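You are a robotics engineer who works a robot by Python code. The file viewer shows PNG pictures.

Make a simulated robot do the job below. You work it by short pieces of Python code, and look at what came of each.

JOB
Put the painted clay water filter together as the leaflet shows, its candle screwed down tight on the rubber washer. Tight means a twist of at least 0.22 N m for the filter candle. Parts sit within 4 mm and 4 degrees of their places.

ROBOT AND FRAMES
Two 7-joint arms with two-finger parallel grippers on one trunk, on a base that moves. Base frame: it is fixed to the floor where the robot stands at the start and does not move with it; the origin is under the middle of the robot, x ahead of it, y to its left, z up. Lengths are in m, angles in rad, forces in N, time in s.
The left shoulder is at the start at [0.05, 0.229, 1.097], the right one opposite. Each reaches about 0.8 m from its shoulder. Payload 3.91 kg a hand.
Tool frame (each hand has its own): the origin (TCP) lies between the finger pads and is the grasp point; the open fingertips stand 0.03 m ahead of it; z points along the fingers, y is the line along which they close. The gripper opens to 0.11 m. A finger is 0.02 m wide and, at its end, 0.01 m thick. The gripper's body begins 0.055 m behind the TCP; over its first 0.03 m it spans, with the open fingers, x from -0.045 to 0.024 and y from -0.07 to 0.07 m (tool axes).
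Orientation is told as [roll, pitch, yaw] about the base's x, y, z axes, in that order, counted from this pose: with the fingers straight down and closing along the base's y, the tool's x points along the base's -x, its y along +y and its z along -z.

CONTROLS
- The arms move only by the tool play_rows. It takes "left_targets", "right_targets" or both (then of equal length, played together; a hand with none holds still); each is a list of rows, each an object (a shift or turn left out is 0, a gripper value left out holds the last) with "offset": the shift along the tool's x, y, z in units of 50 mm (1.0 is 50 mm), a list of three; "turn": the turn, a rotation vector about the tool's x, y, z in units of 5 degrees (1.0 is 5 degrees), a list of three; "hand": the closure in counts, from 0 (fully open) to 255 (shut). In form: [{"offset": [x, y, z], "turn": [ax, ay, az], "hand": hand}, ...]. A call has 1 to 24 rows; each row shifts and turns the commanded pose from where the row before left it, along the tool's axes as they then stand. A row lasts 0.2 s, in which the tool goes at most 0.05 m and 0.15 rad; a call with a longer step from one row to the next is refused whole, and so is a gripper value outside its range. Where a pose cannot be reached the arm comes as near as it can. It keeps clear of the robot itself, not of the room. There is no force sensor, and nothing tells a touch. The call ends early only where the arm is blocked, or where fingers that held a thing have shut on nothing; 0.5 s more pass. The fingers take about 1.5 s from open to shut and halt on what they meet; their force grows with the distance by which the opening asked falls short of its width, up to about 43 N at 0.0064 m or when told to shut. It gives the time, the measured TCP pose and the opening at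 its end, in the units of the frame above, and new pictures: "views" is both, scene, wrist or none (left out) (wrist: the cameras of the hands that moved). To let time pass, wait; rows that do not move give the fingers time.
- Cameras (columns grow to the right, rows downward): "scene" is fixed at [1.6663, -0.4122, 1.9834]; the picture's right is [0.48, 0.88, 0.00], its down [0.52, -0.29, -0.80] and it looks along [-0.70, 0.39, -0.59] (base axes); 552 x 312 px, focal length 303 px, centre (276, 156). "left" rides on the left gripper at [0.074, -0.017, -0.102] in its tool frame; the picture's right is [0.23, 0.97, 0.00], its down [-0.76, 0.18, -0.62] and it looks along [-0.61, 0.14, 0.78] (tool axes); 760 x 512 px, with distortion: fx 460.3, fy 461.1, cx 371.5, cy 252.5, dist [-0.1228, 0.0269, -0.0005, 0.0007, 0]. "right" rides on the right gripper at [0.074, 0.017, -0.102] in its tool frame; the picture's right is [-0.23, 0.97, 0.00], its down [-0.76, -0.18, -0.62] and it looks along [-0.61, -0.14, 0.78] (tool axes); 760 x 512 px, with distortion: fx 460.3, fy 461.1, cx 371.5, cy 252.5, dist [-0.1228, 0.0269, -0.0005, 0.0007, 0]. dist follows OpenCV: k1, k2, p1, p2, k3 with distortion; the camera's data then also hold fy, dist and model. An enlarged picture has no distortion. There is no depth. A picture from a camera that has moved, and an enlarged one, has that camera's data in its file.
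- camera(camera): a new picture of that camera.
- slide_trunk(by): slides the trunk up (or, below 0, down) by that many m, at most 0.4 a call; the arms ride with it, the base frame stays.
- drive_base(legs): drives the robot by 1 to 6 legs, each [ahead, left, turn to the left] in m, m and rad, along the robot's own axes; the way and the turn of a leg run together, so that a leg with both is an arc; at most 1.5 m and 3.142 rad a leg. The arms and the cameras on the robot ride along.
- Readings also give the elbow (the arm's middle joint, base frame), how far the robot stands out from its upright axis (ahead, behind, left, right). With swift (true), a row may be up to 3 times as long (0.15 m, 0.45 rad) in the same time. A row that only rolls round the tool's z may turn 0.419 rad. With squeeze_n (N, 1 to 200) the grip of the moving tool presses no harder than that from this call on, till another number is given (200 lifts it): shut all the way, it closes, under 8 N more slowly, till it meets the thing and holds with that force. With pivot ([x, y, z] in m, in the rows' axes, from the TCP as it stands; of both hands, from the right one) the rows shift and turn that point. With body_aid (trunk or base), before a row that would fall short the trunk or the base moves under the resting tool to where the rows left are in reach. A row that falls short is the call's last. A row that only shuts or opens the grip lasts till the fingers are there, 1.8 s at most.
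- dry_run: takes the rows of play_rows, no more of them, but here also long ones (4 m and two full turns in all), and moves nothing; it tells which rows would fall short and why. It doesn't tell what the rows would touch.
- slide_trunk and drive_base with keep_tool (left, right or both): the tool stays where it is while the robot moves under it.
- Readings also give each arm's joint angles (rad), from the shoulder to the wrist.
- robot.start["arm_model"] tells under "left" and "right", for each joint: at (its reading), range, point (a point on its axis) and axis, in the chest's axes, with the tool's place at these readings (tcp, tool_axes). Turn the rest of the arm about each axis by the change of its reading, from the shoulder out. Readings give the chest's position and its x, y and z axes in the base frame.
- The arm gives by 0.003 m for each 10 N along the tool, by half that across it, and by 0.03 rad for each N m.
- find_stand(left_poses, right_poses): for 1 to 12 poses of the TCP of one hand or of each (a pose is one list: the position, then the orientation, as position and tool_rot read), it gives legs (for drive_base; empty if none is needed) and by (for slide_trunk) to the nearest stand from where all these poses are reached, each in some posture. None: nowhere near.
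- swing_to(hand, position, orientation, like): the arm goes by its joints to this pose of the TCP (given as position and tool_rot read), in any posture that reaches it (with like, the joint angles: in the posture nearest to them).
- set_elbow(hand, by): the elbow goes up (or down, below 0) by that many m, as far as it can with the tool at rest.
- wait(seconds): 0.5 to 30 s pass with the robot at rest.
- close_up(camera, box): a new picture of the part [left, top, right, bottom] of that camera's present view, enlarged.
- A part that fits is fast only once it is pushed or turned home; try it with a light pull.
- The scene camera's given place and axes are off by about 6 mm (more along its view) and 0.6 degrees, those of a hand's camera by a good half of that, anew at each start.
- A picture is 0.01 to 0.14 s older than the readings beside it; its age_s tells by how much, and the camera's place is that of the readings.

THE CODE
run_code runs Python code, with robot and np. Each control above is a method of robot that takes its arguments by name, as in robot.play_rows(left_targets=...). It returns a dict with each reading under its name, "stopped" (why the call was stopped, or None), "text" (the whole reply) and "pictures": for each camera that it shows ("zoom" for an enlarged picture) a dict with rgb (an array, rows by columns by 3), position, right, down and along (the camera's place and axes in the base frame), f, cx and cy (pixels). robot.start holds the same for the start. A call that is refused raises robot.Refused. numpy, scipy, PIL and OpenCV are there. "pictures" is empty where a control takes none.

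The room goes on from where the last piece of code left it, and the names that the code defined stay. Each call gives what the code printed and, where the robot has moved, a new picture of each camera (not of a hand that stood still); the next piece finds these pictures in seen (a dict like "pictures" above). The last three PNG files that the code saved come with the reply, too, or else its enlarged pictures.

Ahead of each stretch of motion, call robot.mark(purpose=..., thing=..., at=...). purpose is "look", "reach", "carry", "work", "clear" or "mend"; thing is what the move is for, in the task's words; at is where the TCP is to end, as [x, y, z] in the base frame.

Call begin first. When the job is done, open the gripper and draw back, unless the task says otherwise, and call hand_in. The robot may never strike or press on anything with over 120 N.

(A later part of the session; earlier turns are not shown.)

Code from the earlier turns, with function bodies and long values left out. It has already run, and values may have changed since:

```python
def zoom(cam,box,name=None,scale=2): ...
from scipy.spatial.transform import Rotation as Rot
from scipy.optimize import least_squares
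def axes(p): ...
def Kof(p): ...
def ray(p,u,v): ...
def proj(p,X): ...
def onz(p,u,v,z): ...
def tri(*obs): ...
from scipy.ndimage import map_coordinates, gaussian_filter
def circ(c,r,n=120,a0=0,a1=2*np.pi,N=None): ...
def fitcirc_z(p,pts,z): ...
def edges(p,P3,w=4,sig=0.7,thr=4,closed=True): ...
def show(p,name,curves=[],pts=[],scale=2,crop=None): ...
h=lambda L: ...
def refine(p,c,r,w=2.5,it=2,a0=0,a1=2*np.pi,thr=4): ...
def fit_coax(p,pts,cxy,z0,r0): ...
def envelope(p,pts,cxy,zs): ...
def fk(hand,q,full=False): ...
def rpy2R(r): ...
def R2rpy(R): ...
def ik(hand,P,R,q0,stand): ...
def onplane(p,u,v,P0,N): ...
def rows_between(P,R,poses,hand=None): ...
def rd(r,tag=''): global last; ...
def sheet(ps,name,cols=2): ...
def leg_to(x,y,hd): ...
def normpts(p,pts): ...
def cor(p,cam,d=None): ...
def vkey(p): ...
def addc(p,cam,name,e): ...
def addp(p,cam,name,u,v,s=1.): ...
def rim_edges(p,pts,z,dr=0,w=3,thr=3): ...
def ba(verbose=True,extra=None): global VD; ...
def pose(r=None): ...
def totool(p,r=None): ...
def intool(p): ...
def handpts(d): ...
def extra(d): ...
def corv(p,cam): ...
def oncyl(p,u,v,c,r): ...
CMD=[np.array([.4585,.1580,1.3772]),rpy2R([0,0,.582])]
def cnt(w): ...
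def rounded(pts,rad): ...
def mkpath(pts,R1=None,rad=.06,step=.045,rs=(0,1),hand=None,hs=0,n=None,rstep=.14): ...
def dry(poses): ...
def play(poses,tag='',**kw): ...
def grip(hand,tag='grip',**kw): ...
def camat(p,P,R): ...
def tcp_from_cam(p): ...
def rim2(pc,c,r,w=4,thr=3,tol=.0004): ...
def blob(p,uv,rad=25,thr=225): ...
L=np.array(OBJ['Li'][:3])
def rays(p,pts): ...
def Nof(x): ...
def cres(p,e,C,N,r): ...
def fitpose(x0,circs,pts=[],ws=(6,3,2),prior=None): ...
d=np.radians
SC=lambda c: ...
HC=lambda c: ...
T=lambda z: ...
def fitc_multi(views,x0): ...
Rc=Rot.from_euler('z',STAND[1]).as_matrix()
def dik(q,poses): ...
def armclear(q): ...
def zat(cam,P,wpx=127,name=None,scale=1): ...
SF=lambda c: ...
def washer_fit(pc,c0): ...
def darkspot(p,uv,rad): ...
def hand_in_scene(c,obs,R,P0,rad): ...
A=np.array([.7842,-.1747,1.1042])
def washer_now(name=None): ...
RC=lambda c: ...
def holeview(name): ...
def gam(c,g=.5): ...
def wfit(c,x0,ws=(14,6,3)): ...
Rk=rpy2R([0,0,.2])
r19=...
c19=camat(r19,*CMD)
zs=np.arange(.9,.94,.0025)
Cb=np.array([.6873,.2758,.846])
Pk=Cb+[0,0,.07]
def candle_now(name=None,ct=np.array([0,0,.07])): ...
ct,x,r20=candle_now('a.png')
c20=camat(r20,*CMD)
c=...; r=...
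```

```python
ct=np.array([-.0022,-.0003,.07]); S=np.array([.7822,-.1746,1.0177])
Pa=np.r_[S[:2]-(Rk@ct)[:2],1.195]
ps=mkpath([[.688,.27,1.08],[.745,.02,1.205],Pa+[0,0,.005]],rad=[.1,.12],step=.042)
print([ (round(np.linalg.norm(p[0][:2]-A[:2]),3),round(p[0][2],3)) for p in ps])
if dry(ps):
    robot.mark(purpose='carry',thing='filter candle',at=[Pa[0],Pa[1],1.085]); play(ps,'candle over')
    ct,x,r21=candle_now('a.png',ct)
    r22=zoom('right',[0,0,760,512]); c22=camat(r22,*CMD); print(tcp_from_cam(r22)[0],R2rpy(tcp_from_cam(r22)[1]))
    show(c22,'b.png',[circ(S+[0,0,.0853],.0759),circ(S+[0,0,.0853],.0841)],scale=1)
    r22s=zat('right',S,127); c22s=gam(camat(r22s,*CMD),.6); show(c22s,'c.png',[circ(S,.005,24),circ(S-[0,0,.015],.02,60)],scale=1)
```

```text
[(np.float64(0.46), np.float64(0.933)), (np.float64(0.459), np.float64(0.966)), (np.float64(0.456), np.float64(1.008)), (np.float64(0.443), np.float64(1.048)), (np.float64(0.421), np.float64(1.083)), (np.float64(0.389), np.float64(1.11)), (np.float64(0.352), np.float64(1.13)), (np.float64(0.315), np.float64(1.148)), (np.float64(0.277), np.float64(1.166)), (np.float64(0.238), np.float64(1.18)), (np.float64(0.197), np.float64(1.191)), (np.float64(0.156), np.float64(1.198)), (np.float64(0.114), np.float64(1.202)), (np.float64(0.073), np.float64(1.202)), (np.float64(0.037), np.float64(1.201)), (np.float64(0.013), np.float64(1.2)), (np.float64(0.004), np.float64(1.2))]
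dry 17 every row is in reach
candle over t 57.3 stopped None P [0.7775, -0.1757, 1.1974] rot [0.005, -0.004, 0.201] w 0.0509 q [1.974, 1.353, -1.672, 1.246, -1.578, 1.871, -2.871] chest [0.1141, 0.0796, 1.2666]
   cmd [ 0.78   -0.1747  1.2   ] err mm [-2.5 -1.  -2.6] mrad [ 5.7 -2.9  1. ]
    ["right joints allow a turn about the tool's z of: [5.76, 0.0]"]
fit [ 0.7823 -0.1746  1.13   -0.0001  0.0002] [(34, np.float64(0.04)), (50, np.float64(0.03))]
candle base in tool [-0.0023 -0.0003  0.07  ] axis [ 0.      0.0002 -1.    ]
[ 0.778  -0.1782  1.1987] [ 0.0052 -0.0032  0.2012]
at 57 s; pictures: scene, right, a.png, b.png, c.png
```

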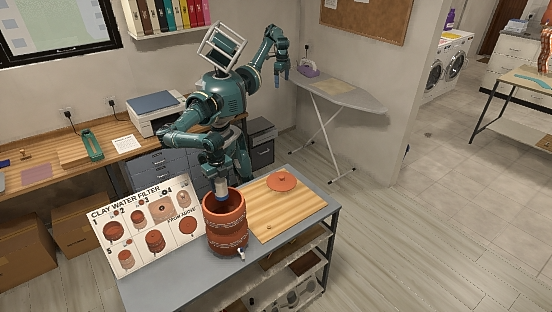

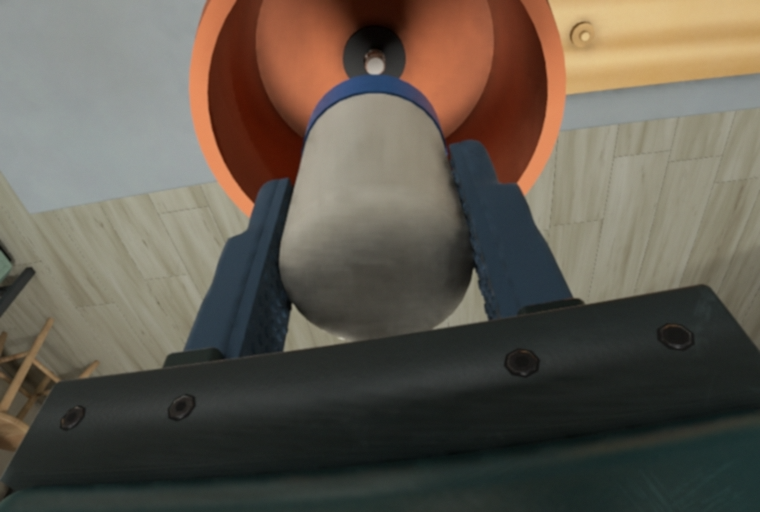

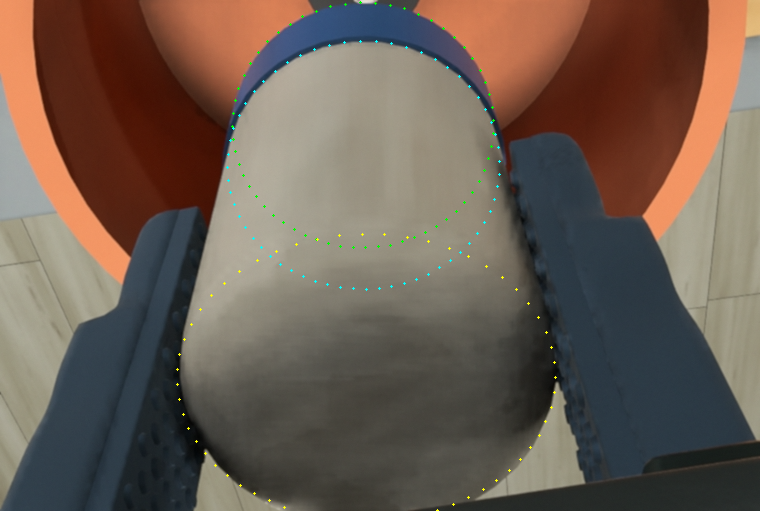

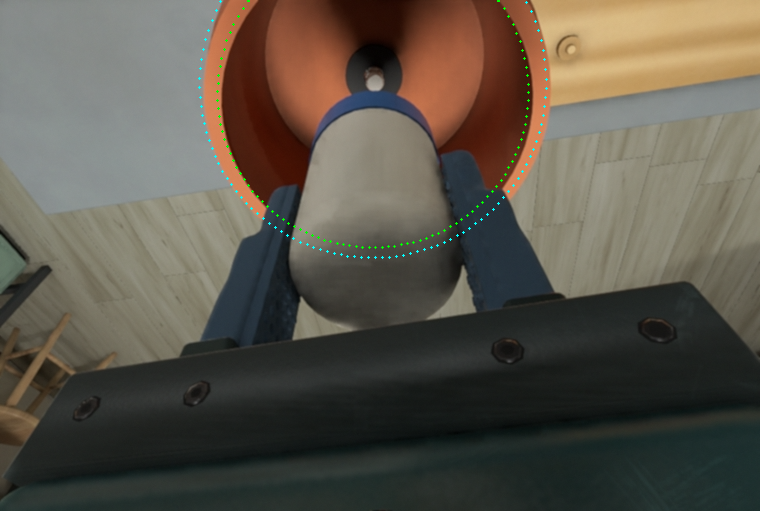

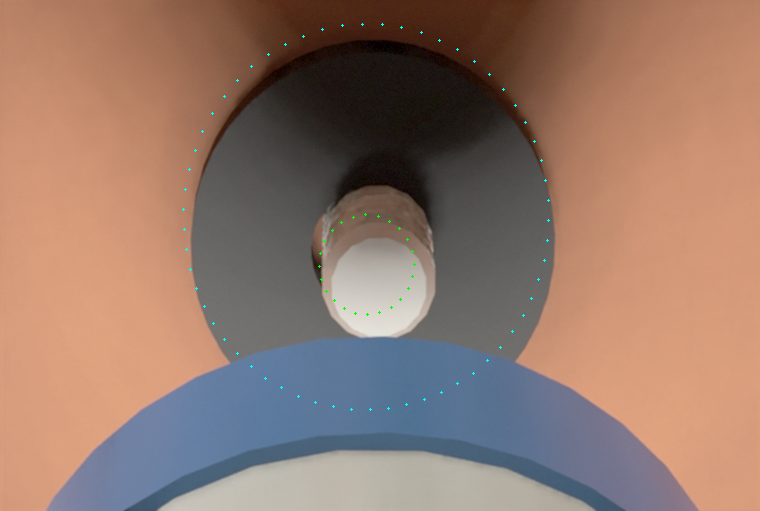

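```python
CMD[1]=rpy2R([.005,-.003,.201]); CMD[0]=np.array([.778,-.1765,1.198])
c22=camat(r22,*CMD); c22s=camat(r22s,*CMD)
def RCs(c,a,b,wk=1):
    az=np.arctan2(*(c['position']-CMD[0])[[1,0]])
    return [(c,0,r,az+sg*d(a),az+sg*d(b),40,wk,3) for r in (.0759,.0841) for sg in (-1,1)]
xp,Es=fitpose([.7828,-.1745,1.103,0,0],RCs(c22,65,135),[(c22s,-.0853,(379,288))],ws=(4,3,2),prior=lambda x:x[3:]/.0001)
print([onz(c22s,379,288,z) for z in [1.017,1.019]])
S=np.r_[xp[:2],xp[2]-.0853]; ct=np.array([-.0023,-.0003,.07])
Rk=rpy2R([0,0,.19]); P0=S-Rk@ct  # TCP with the candle's underside level with the stud top
print(S,P0)
ps=mkpath([[P0[0],P0[1],1.16],P0+[0,0,.005]],Rk,rad=.02,step=.03,rs=(0,.5))
if dry(ps):
    play(ps,'candle at stud')
    r23=zoom('right',[0,0,760,512]); c23=camat(r23,*CMD); print(tcp_from_cam(r23)[0],R2rpy(tcp_from_cam(r23)[1]))
    xp,Es=fitpose([*S[:2],S[2]+.0853,0,0],RCs(c23,60,115),ws=(10,4,2),prior=lambda x:x[3:]/.0001)
    show(c23,'b.png',[circ(xp[:3],.0759),circ(xp[:3],.0841),circ(xp[:3]-[0,0,.107],.0765)],scale=1)
```

```text
fit [ 0.7824 -0.1741  1.1028  0.      0.    ] [(31, np.float64(0.01)), (35, np.float64(0.09)), (32, np.float64(0.05)), (38, np.float64(0.09))]
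[array([ 0.7825, -0.1741,  1.017 ]), array([ 0.7819, -0.1741,  1.019 ])]
[ 0.7824 -0.1741  1.0175] [ 0.7801 -0.1742  1.0875]
dry 6 every row is in reach
candle at stud t 58.8 stopped None P [0.7787, -0.1743, 1.0934] rot [-0.001, 0.005, 0.193] w 0.0509 q [1.756, 1.408, -1.735, 1.321, -1.548, 1.599, -2.841] chest [0.1141, 0.0796, 1.2666]
   cmd [ 0.7801 -0.1742  1.0925] err mm [-1.4 -0.1  0.9] mrad [-1.9  4.7  3. ]
    ["right joints allow a turn about the tool's z of: [5.76, -0.175]"]
[ 0.7793 -0.1763  1.0949] [-0.0028  0.0017  0.1926]
fit [ 0.783  -0.1725  1.1024  0.     -0.    ] [(28, np.float64(0.06)), (40, np.float64(0.06)), (27, np.float64(0.06)), (40, np.float64(0.05))]
at 59 s; pictures: scene, right, b.png
```

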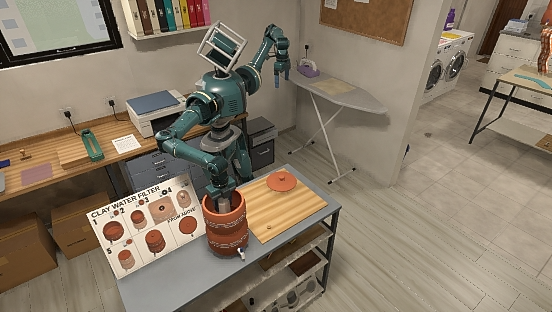

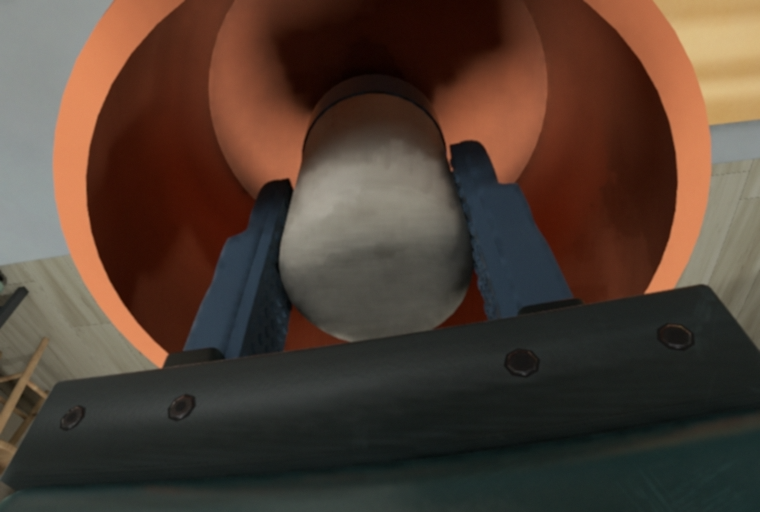

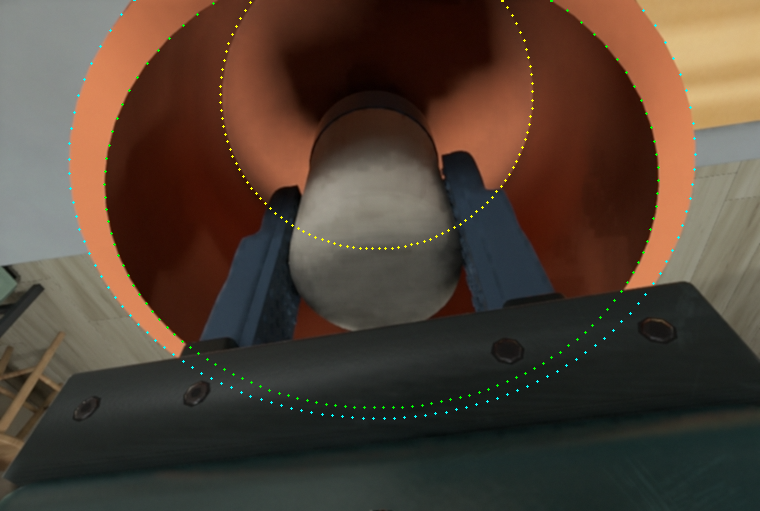

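```python
def meas_R(p):
    Rs=Rot.from_matrix([pose()[1],tcp_from_cam(p)[1],Rc@fk('right',last['right_joint angles'])[1]]); return Rs.mean().as_matrix()
RIM=xp[:3].copy()
def where(name=None):
    global ct,RIM
    r=zoom('right',[0,0,760,512]); R=meas_R(r); P=CMD[0]; c=camat(r,P,R)
    xp,Es=fitpose([*RIM,0,0],RCs(c,60,112),ws=(14,6,3,2),prior=lambda x:x[3:]/.0001)
    z=zoom('right',[270,50,480,191]); cz=gam(camat(z,P,R),.6); az=np.arctan2(*(c['position']-P)[[1,0]]); B=P+R@ct
    x=fitpose([*B,-R[0,2],-R[1,2]],[(cz,0,.027,az-d(45),az+d(45),40,1,.7),(cz,.018,.026,az-d(62),az+d(62),50,.6,1.5)],ws=(8,4,3),prior=lambda y:np.r_[(y[3:]-[-R[0,2],-R[1,2]])/.001,(y[2]-B[2])/.003])[0]
    t=R.T@(x[:3]-P); rel=x[:3]-(xp[:3]-[0,0,.0853])
    print('>> candle base minus stud top, mm',(rel*1000).round(2),'| in tool',(t*1000).round(2),'| TCP over rim',round((P[2]-xp[2])*1000,2),'| rim in cmd',xp[:3],'| rot err',(Rot.from_matrix(R@CMD[1].T).as_rotvec()*1000).round(1))
    if name: show(c,name,[circ(xp[:3],.0759),circ(xp[:3],.0841),circ(x[:3]+[0,0,.018],.026,40)],scale=1)
    RIM=xp[:3].copy()
    return rel,t,r,z
rel,t,_,_=where()
robot.mark(purpose='work',thing='filter candle',at=[P0[0],P0[1],1.073])
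P1=CMD[0]-np.r_[rel[:2],.003]
play([(P1,CMD[1]),(P1-[0,0,.002],CMD[1]),(P1-[0,0,.004],CMD[1])],'onto stud')
rel,t,_,_=where('a.png')
```

```text
fit [ 0.7829 -0.1726  1.1024  0.     -0.    ] [(30, np.float64(0.04)), (40, np.float64(0.06)), (28, np.float64(0.05)), (40, np.float64(0.06))]
fit [ 0.7821 -0.1743  1.0229  0.0026  0.0026] [(40, np.float64(0.05)), (50, np.float64(0.05))]
>> candle base minus stud top, mm [-0.84 -1.64  5.82] | in tool [-2.13 -0.3  69.65] | TCP over rim -9.82 | rim in cmd [ 0.7829 -0.1726  1.1024] | rot err [-2.5  2.5  2.5]
onto stud t 59.7 stopped None P [0.7811, -0.173, 1.0864] rot [-0.003, 0.008, 0.192] w 0.0509 q [1.737, 1.395, -1.74, 1.306, -1.541, 1.581, -2.841] chest [0.1136, 0.0796, 1.2668]
   cmd [ 0.7809 -0.1726  1.0855] err mm [ 0.2 -0.4  0.9] mrad [-4.5  7.3  2. ]
    ["right joints allow a turn about the tool's z of: [5.76, -0.175]"]
fit [ 0.7819 -0.1736  1.102  -0.     -0.    ] [(26, np.float64(0.04)), (40, np.float64(0.06)), (28, np.float64(0.06)), (40, np.float64(0.05))]
fit [ 0.7826 -0.1727  1.0159  0.007   0.0043] [(40, np.float64(0.04)), (50, np.float64(0.05))]
>> candle base minus stud top, mm [ 0.67  0.85 -0.84] | in tool [-2.14 -0.29 69.66] | TCP over rim -16.47 | rim in cmd [ 0.7819 -0.1736  1.102 ] | rot err [-4.3  6.9  1.2]
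at 60 s; pictures: scene, right, a.png
```

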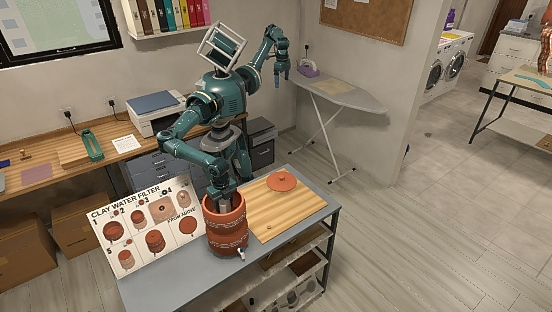

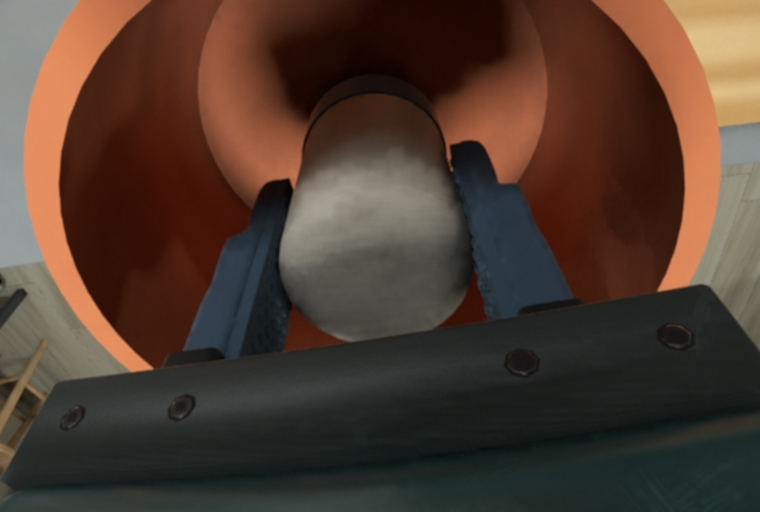

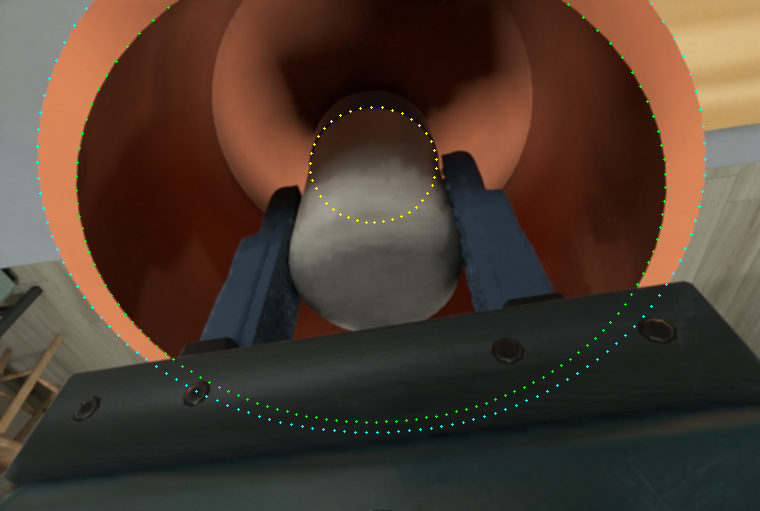

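```python
P1=CMD[0]-[.0005,.0006,.001]
play([(P1,CMD[1]),(P1-[0,0,.0015],CMD[1]),(P1-[0,0,.003],CMD[1])],'onto stud')
rel,t,_,_=where('a.png')
```

```text
onto stud t 60.6 stopped None P [0.7809, -0.1731, 1.082] rot [-0.003, 0.01, 0.192] w 0.0509 q [1.791, 1.393, -1.826, 1.307, -1.524, 1.555, -2.843] chest [0.1124, 0.0803, 1.2667]
   cmd [ 0.7804 -0.1732  1.0815] err mm [0.5 0.1 0.5] mrad [-4.8  9.2  2. ]
    ["right joints allow a turn about the tool's z of: [5.76, -0.175]"]
fit [ 0.7817 -0.174   1.103  -0.      0.    ] [(23, np.float64(0.0)), (40, np.float64(0.05)), (25, np.float64(0.04)), (40, np.float64(0.06))]
fit [ 0.782  -0.1734  1.0119  0.0081  0.0058] [(40, np.float64(0.04)), (50, np.float64(0.06))]
>> candle base minus stud top, mm [ 0.35  0.56 -5.83] | in tool [-2.13 -0.29 69.64] | TCP over rim -21.47 | rim in cmd [ 0.7817 -0.174   1.103 ] | rot err [-5.7  8.1  0.9]
at 61 s; pictures: scene, right, a.png
```

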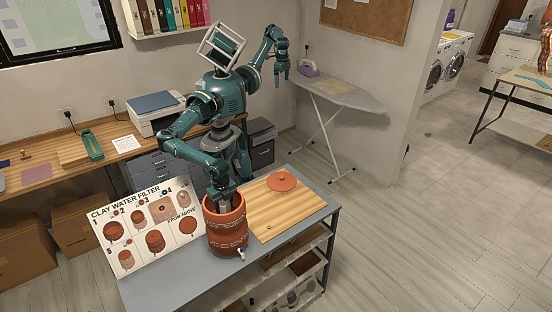

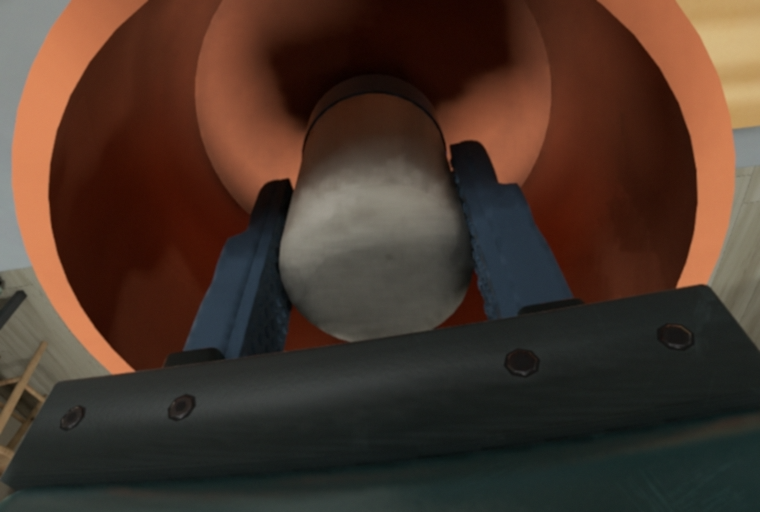

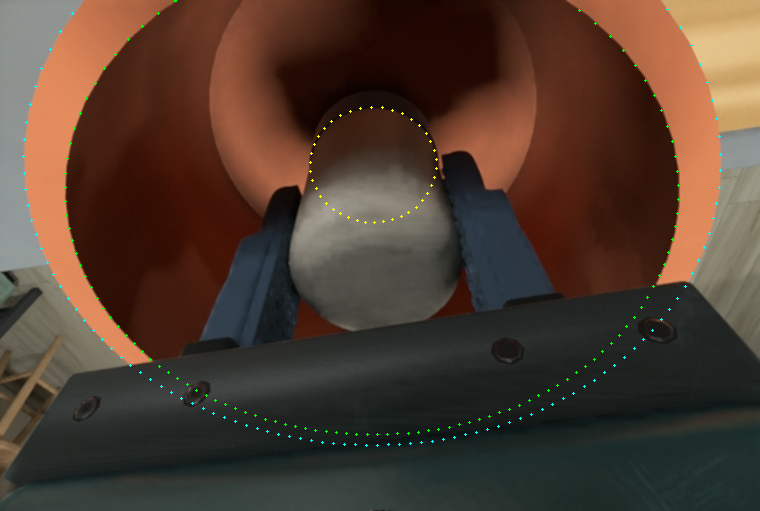

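```python
P1=CMD[0].copy()
play([(P1-[0,0,.002],CMD[1]),(P1-[0,0,.004],CMD[1])],'onto stud')
rel,t,_,_=where()
sA=zoom('scene',[178,200,290,263],'a.png')
```

```text
onto stud t 61.3 stopped None P [0.7813, -0.1726, 1.0785] rot [0.001, 0.006, 0.193] w 0.0509 q [1.78, 1.393, -1.826, 1.307, -1.52, 1.541, -2.845] chest [0.1124, 0.0802, 1.2667]
   cmd [ 0.7804 -0.1732  1.0775] err mm [0.9 0.6 1. ] mrad [-0.2  6.1  3. ]
    ["right joints allow a turn about the tool's z of: [5.76, -0.175]"]
fit [ 0.7827 -0.1729  1.1028  0.      0.    ] [(22, np.float64(0.04)), (39, np.float64(0.05)), (26, np.float64(0.03)), (38, np.float64(0.05))]
fit [ 0.7825 -0.173   1.0071  0.006   0.0014] [(40, np.float64(0.02)), (50, np.float64(0.04))]
>> candle base minus stud top, mm [ -0.19  -0.04 -10.42] | in tool [-2.5  -0.2  70.39] | TCP over rim -25.31 | rim in cmd [ 0.7827 -0.1729  1.1028] | rot err [-1.4  6.   2.8]
at 61 s; pictures: scene, right, a.png
```

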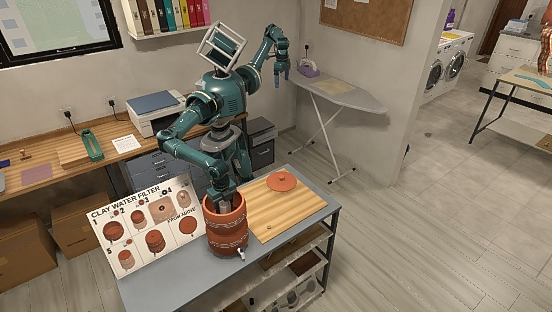

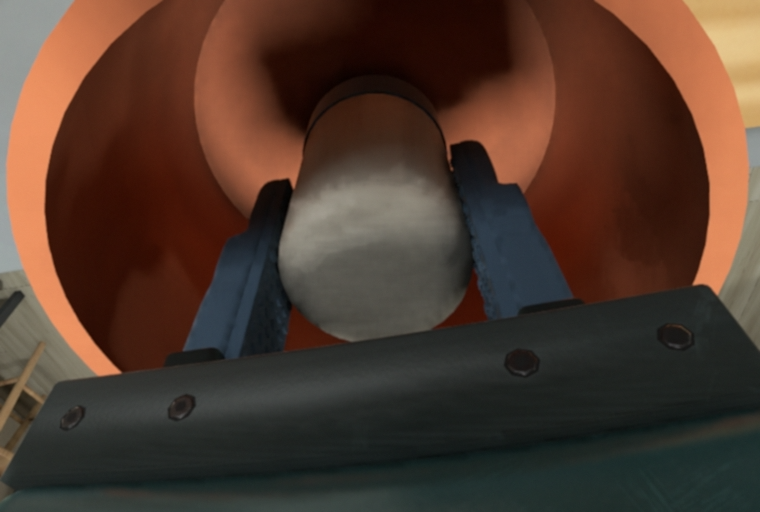

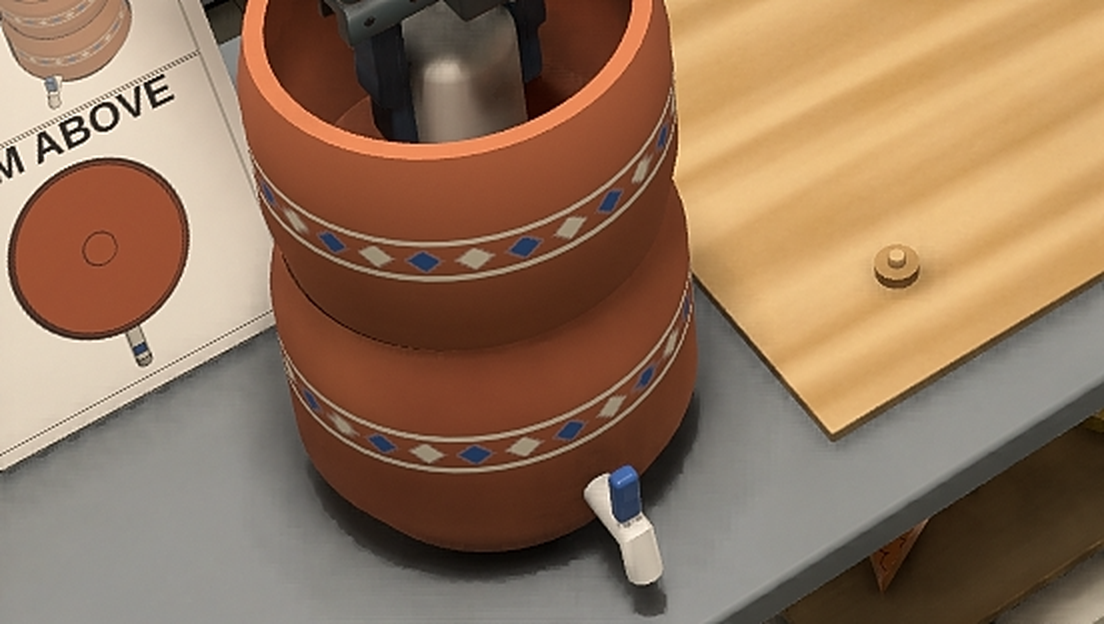

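```python
def bandphase(c,C,r,z):
    a=np.radians(np.arange(-14-51.43,-14+51.43,.25)); P=np.c_[C[0]+r*np.cos(a),C[1]+r*np.sin(a),np.full(len(a),z)]; uv=proj(c,P)
    im=c['rgb'].astype(float); v=map_coordinates(im[...,2]-im[...,1],[uv[:,1],uv[:,0]],order=1)
    return np.degrees(np.angle(((v-v.mean())*np.exp(14j*a)).sum())/14)
def pots(name=None):
    s=zoom('scene',[178,200,290,263],name); c=cor(s,'scene')
    cu=refine(c,[.7844,-.1747,1.1044],.0841,w=3,a0=d(-80),a1=d(50))
    e=cu[3]; P=np.array([onz(c,u,v,1.1044)[:2] for u,v in e]); cu=least_squares(lambda q:(np.hypot(*(P-q).T)-.0841)*1000,[.7844,-.1747],loss='soft_l1',f_scale=.2,x_scale=.001).x
    au,al=bandphase(c,cu,.0915,1.1044-.0515),bandphase(c,L,.094,.9325)
    print('>> upper pot',cu,'angle',round(au,2),'lower angle',round(al,2)); return au,al
ph0=pots()
CMD[1]=Rot.from_rotvec([-.0015,.005,.002]).as_matrix()@CMD[1]
ct=np.array([-.0023,-.00025,.07]); AX=CMD[0]+CMD[1]@ct; yaw=R2rpy(CMD[1])[2]; print(AX,yaw)
def screw_poses(ang,dz,step=.145):
    n=int(np.ceil(abs(ang)/step-1e-6)); out=[]
    for k in range(1,n+1):
        R=rpy2R([0,0,yaw-ang*k/n]); out.append((AX-[0,0,dz*k/n]-R@ct,R))
    return out
def screw(ang,dz,step=.145,**kw):
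    global yaw,AX
    ps=screw_poses(ang,dz,step); play(ps,'screw',**kw); yaw-=ang; AX=AX-[0,0,dz]
screw(d(90),.0015)
rel,t,_,_=where('a.png'); pots('b.png')
```

```text
>> upper pot [ 0.7856 -0.1737] angle -5.03 lower angle 1.52
[ 0.7824 -0.1731  1.0075] 0.19199864499289843
screw t 63.9 stopped None P [0.7816, -0.17, 1.0786] rot [0.001, -0.001, -1.381] w 0.0508 q [1.71, 1.393, -1.74, 1.307, -1.539, 1.546, -1.267] chest [0.1123, 0.0803, 1.2667]
   cmd [ 0.7822 -0.1708  1.076 ] err mm [-0.6  0.8  2.6] mrad [-0.8 -1.2 -2.2]
    ["right joints allow a turn about the tool's z of: [4.189, -1.745]"]
fit [ 0.7825 -0.173   1.1017 -0.     -0.    ] [(23, np.float64(0.04)), (38, np.float64(0.07)), (27, np.float64(0.07)), (38, np.float64(0.06))]
fit [ 0.7825 -0.1728  1.0064 -0.0011  0.0003] [(40, np.float64(0.02)), (50, np.float64(0.06))]
>> candle base minus stud top, mm [  0.03   0.23 -10.1 ] | in tool [-2.03 -0.17 69.67] | TCP over rim -25.73 | rim in cmd [ 0.7825 -0.173   1.1017] | rot err [-0.4 -1.1 -2.5]
>> upper pot [ 0.7856 -0.1736] angle -5.01 lower angle 1.52
at 64 s; pictures: scene, right, a.png, b.png
```

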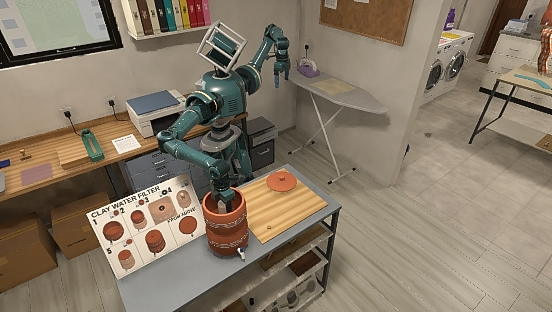

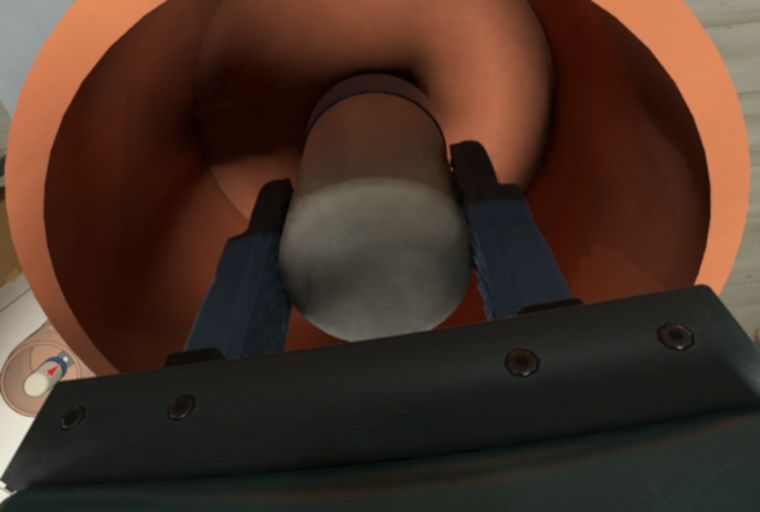

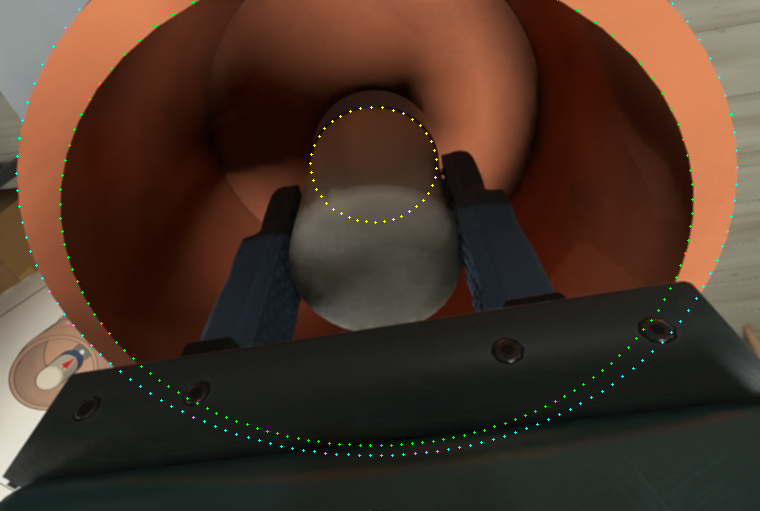

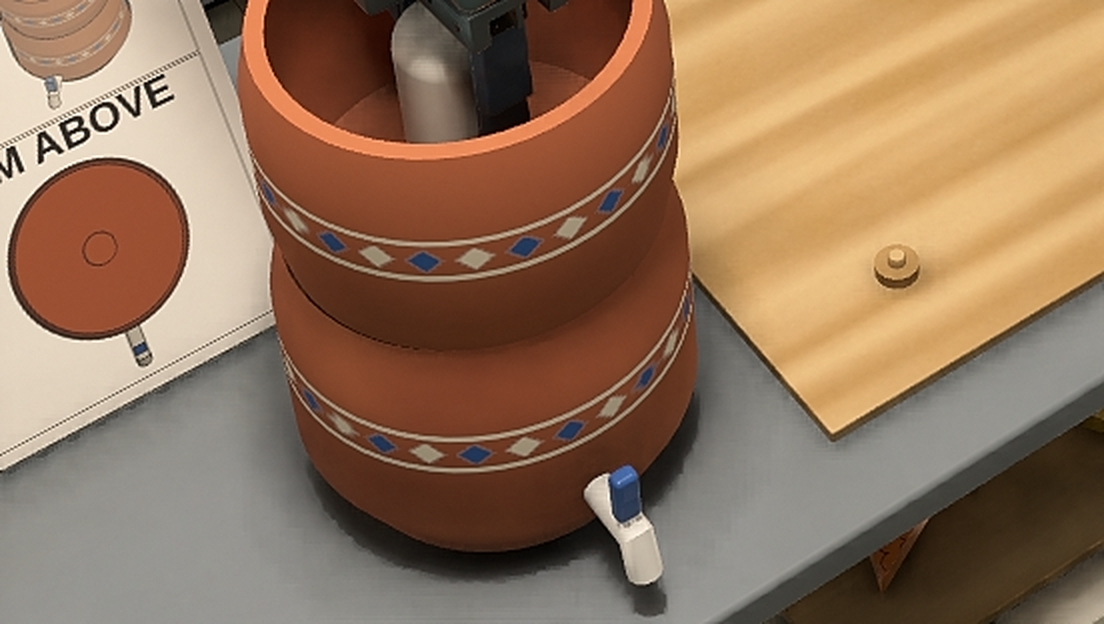

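```python
import io,contextlib
def quiet(f,*a,**k):
    b=io.StringIO()
    with contextlib.redirect_stdout(b): r=f(*a,**k)
    print('\n'.join(l for l in b.getvalue().split('\n') if l.startswith('>>'))); return r
screw(d(116),.0006)
rel,t,_,_=quiet(where); ph=pots()
if abs(ph[0]-ph0[0])<1 and rel[2]>-.0135:
    screw(d(116),.0006)
    rel,t,_,_=quiet(where,'a.png'); ph=pots('b.png')
```

```text
screw t 67.0 stopped None P [0.7842, -0.1731, 1.0759] rot [-0.001, -0.001, 2.876] w 0.0508 q [1.703, 1.389, -1.745, 1.29, -1.536, 1.538, 0.747] chest [0.1134, 0.0804, 1.2698]
   cmd [ 0.7846 -0.1739  1.0754] err mm [-0.4  0.8  0.5] mrad [ 1.2  0.7 -3.8]
    ["right joints allow a turn about the tool's z of: [2.269, -3.665]"]
>> candle base minus stud top, mm [  0.23  -0.13 -10.88] | in tool [-2.13 -0.17 69.83] | TCP over rim -26.35 | rim in cmd [ 0.7822 -0.1731  1.1018] | rot err [-0.4  2.1 -4.9]
>> upper pot [ 0.7856 -0.1736] angle -5.05 lower angle 1.48
screw t 70.1 stopped None P [0.7807, -0.1752, 1.0763] rot [0.0, 0.001, 0.854] w 0.0508 q [1.721, 1.4, -1.759, 1.311, -1.536, 1.539, 2.779] chest [0.1139, 0.0805, 1.2692]
   cmd [ 0.7807 -0.1746  1.0748] err mm [ 0.  -0.6  1.5] mrad [-0.8  0.7 -1.2]
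    ["right joints allow a turn about the tool's z of: [0.175, -5.76]"]
>> candle base minus stud top, mm [ -0.19  -0.12 -11.42] | in tool [-2.18 -0.15 69.84] | TCP over rim -26.88 | rim in cmd [ 0.7824 -0.173   1.1017] | rot err [-0.4  0.4 -2.3]
>> upper pot [ 0.7856 -0.1736] angle -5.02 lower angle 1.5
at 70 s; pictures: scene, right, a.png, b.png
```

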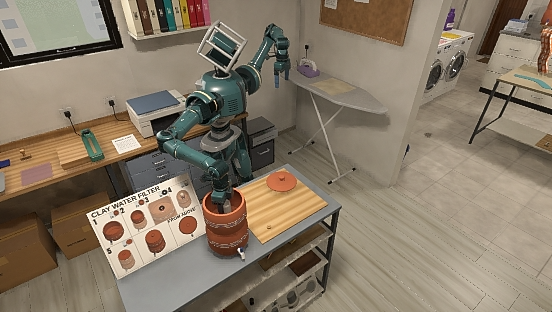

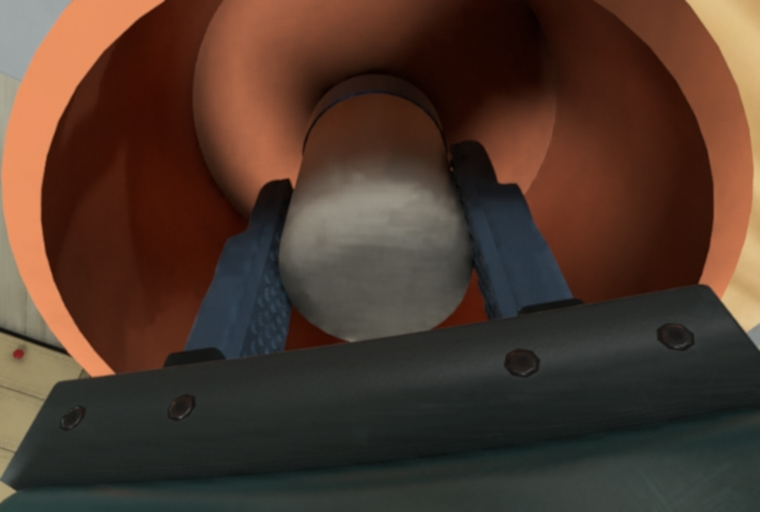

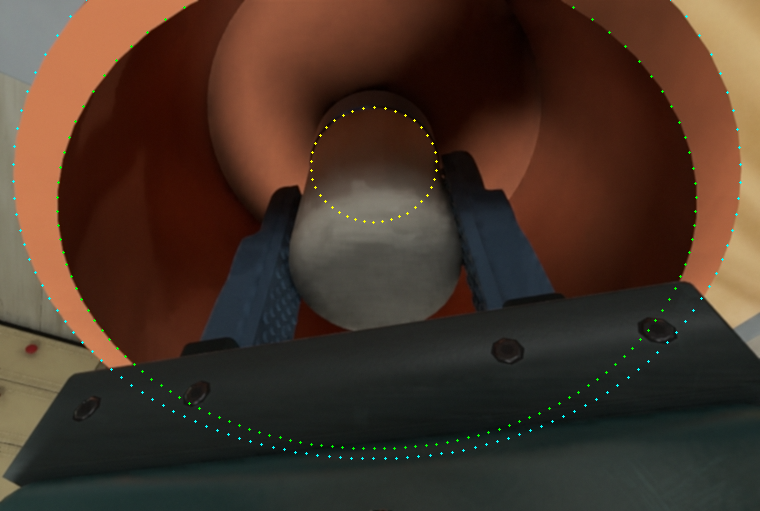

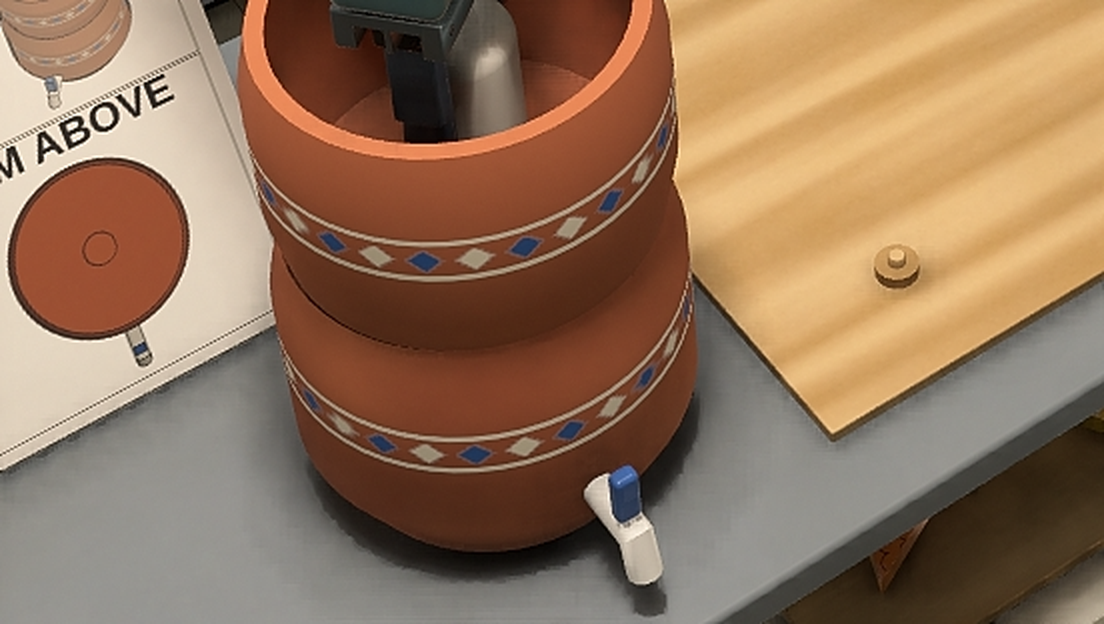

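```python
def regrip(back,sq=20):
    global yaw,AX,ct
    grip(cnt(.068),'open')
    Pc=np.r_[AX[:2],CMD[0][2]]; n=int(np.ceil((back-.12)/.41))
    ps=[(Pc,rpy2R([0,0,yaw+.12]))]+[(Pc,rpy2R([0,0,yaw+.12+(back-.12)*k/n])) for k in range(1,n+1)]
    yaw+=back
    play(ps,'roll back')
    ct=np.array([0,0,ct[2]-.001]); rel,t,_,_=quiet(where)
    return t
_rb=rows_between
def rows_between(P,R,poses):
    rows=_rb(P,R,poses)
    for r in rows:
        for k in ('offset','turn'): r[k]=[0.0 if abs(v)<1e-7 else v for v in r[k]]
    return rows
t=regrip(d(320))
```

```text
open t 70.6 stopped None P [0.7807, -0.1752, 1.0762] rot [0.001, 0.002, 0.852] w 0.0678 q [1.719, 1.4, -1.759, 1.309, -1.536, 1.539, 2.779] chest [0.1138, 0.0806, 1.2691]
   cmd [ 0.7807 -0.1746  1.0748] err mm [ 0.  -0.6  1.4] mrad [-0.9  2.1 -3.2]
    ["right joints allow a turn about the tool's z of: [0.175, -5.76]"]
roll back t 74.2 stopped None P [0.7848, -0.1715, 1.0773] rot [0.003, -0.003, 0.161] w 0.0678 q [1.763, 1.395, -1.806, 1.306, -1.525, 1.531, -2.813] chest [0.1135, 0.0805, 1.2683]
   cmd [ 0.7824 -0.1731  1.0748] err mm [2.4 1.6 2.5] mrad [ 3.4 -2.5  3.9]
    ["right joints allow a turn about the tool's z of: [5.76, -0.175]"]
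>> candle base minus stud top, mm [ -0.53   0.16 -10.25] | in tool [ 0.71 -0.56 69.39] | TCP over rim -26.15 | rim in cmd [ 0.7826 -0.1737  1.101 ] | rot err [ 3.  -3.4  3.8]
at 74 s; pictures: scene, right, 207_zoom.png, 208_zoom.png
```

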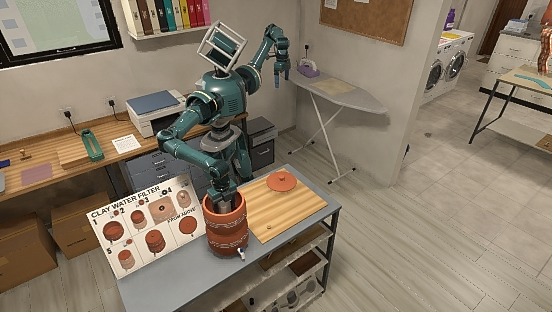

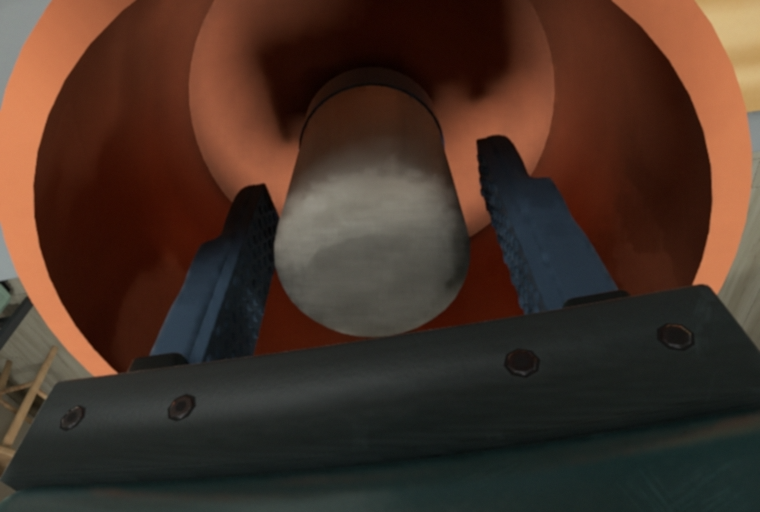

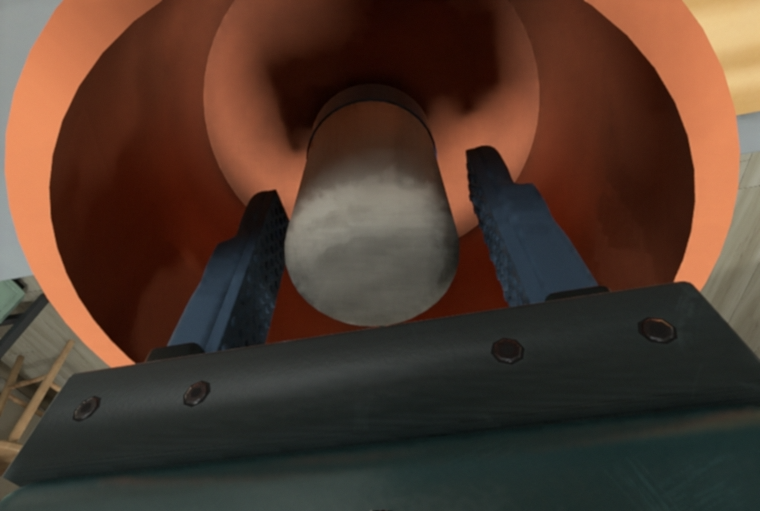

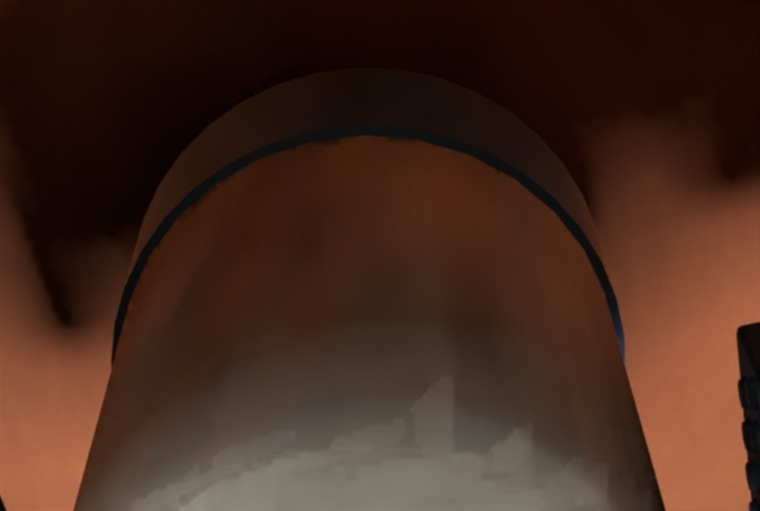

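```python
grip(cnt(.046),'grip',squeeze_n=20)
ct0=np.array([0,0,.07]); ct=ct0.copy(); AX=CMD[0]+CMD[1]@ct
rel,t,_,_=quiet(where)
def screw2(ang,dz=None,step=.29):
    dz=ang/2/np.pi*.00175 if dz is None else dz
    try: screw(ang,dz,step)
    except robot.Refused as e:
        print('refused',e); screw(ang,dz,.145)
screw2(d(160),.0018)
rel,t,_,_=quiet(where); ph=pots()
if abs(ph[0]-ph0[0])<1:
    screw2(d(160))
    rel,t,_,_=quiet(where,'a.png'); ph=pots('b.png')
```

```text
grip t 75.3 stopped None P [0.7846, -0.172, 1.0771] rot [0.002, -0.004, 0.156] w 0.0507 q [1.761, 1.395, -1.805, 1.307, -1.527, 1.531, -2.806] chest [0.1135, 0.0803, 1.2683]
   cmd [ 0.7824 -0.1731  1.0748] err mm [2.2 1.1 2.3] mrad [ 2.6 -3.6 -1.1]
    ["right joints allow a turn about the tool's z of: [5.76, -0.175]"]
>> candle base minus stud top, mm [ -0.24   0.04 -10.97] | in tool [ 0.41 -0.15 70.03] | TCP over rim -26.24 | rim in cmd [ 0.7825 -0.1732  1.1011] | rot err [ 1.8 -3.7 -2.3]
screw t 77.7 stopped None P [0.7818, -0.1743, 1.0768] rot [0.001, -0.002, -2.637] w 0.0508 q [1.728, 1.393, -1.766, 1.304, -1.534, 1.541, -0.016] chest [0.1147, 0.0795, 1.2681]
   cmd [ 0.7824 -0.1731  1.073 ] err mm [-0.6 -1.2  3.8] mrad [-1.8  1.3 -1.6]
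    ["right joints allow a turn about the tool's z of: [2.967, -2.967]"]
>> candle base minus stud top, mm [  0.42   0.17 -11.81] | in tool [ 0.35 -0.17 70.02] | TCP over rim -27.1 | rim in cmd [ 0.7821 -0.173   1.1001] | rot err [-1.6  1.5 -0.9]
>> upper pot [ 0.7856 -0.1736] angle -5.02 lower angle 1.49
screw t 80.1 stopped None P [0.7834, -0.1714, 1.0757] rot [0.0, 0.003, 0.849] w 0.0508 q [1.742, 1.388, -1.789, 1.297, -1.527, 1.532, 2.779] chest [0.1137, 0.08, 1.2674]
   cmd [ 0.7824 -0.1731  1.0722] err mm [1.  1.7 3.5] mrad [-2.3  2.  -6.2]
    ["right joints allow a turn about the tool's z of: [0.175, -5.76]"]
>> candle base minus stud top, mm [ -0.27  -0.18 -12.77] | in tool [ 0.22 -0.12 70.21] | TCP over rim -27.86 | rim in cmd [ 0.7825 -0.1732  1.1001] | rot err [-0.8  1.2 -5.6]
>> upper pot [ 0.7856 -0.1736] angle -5.01 lower angle 1.49
at 80 s; pictures: scene, right, a.png, b.png
```

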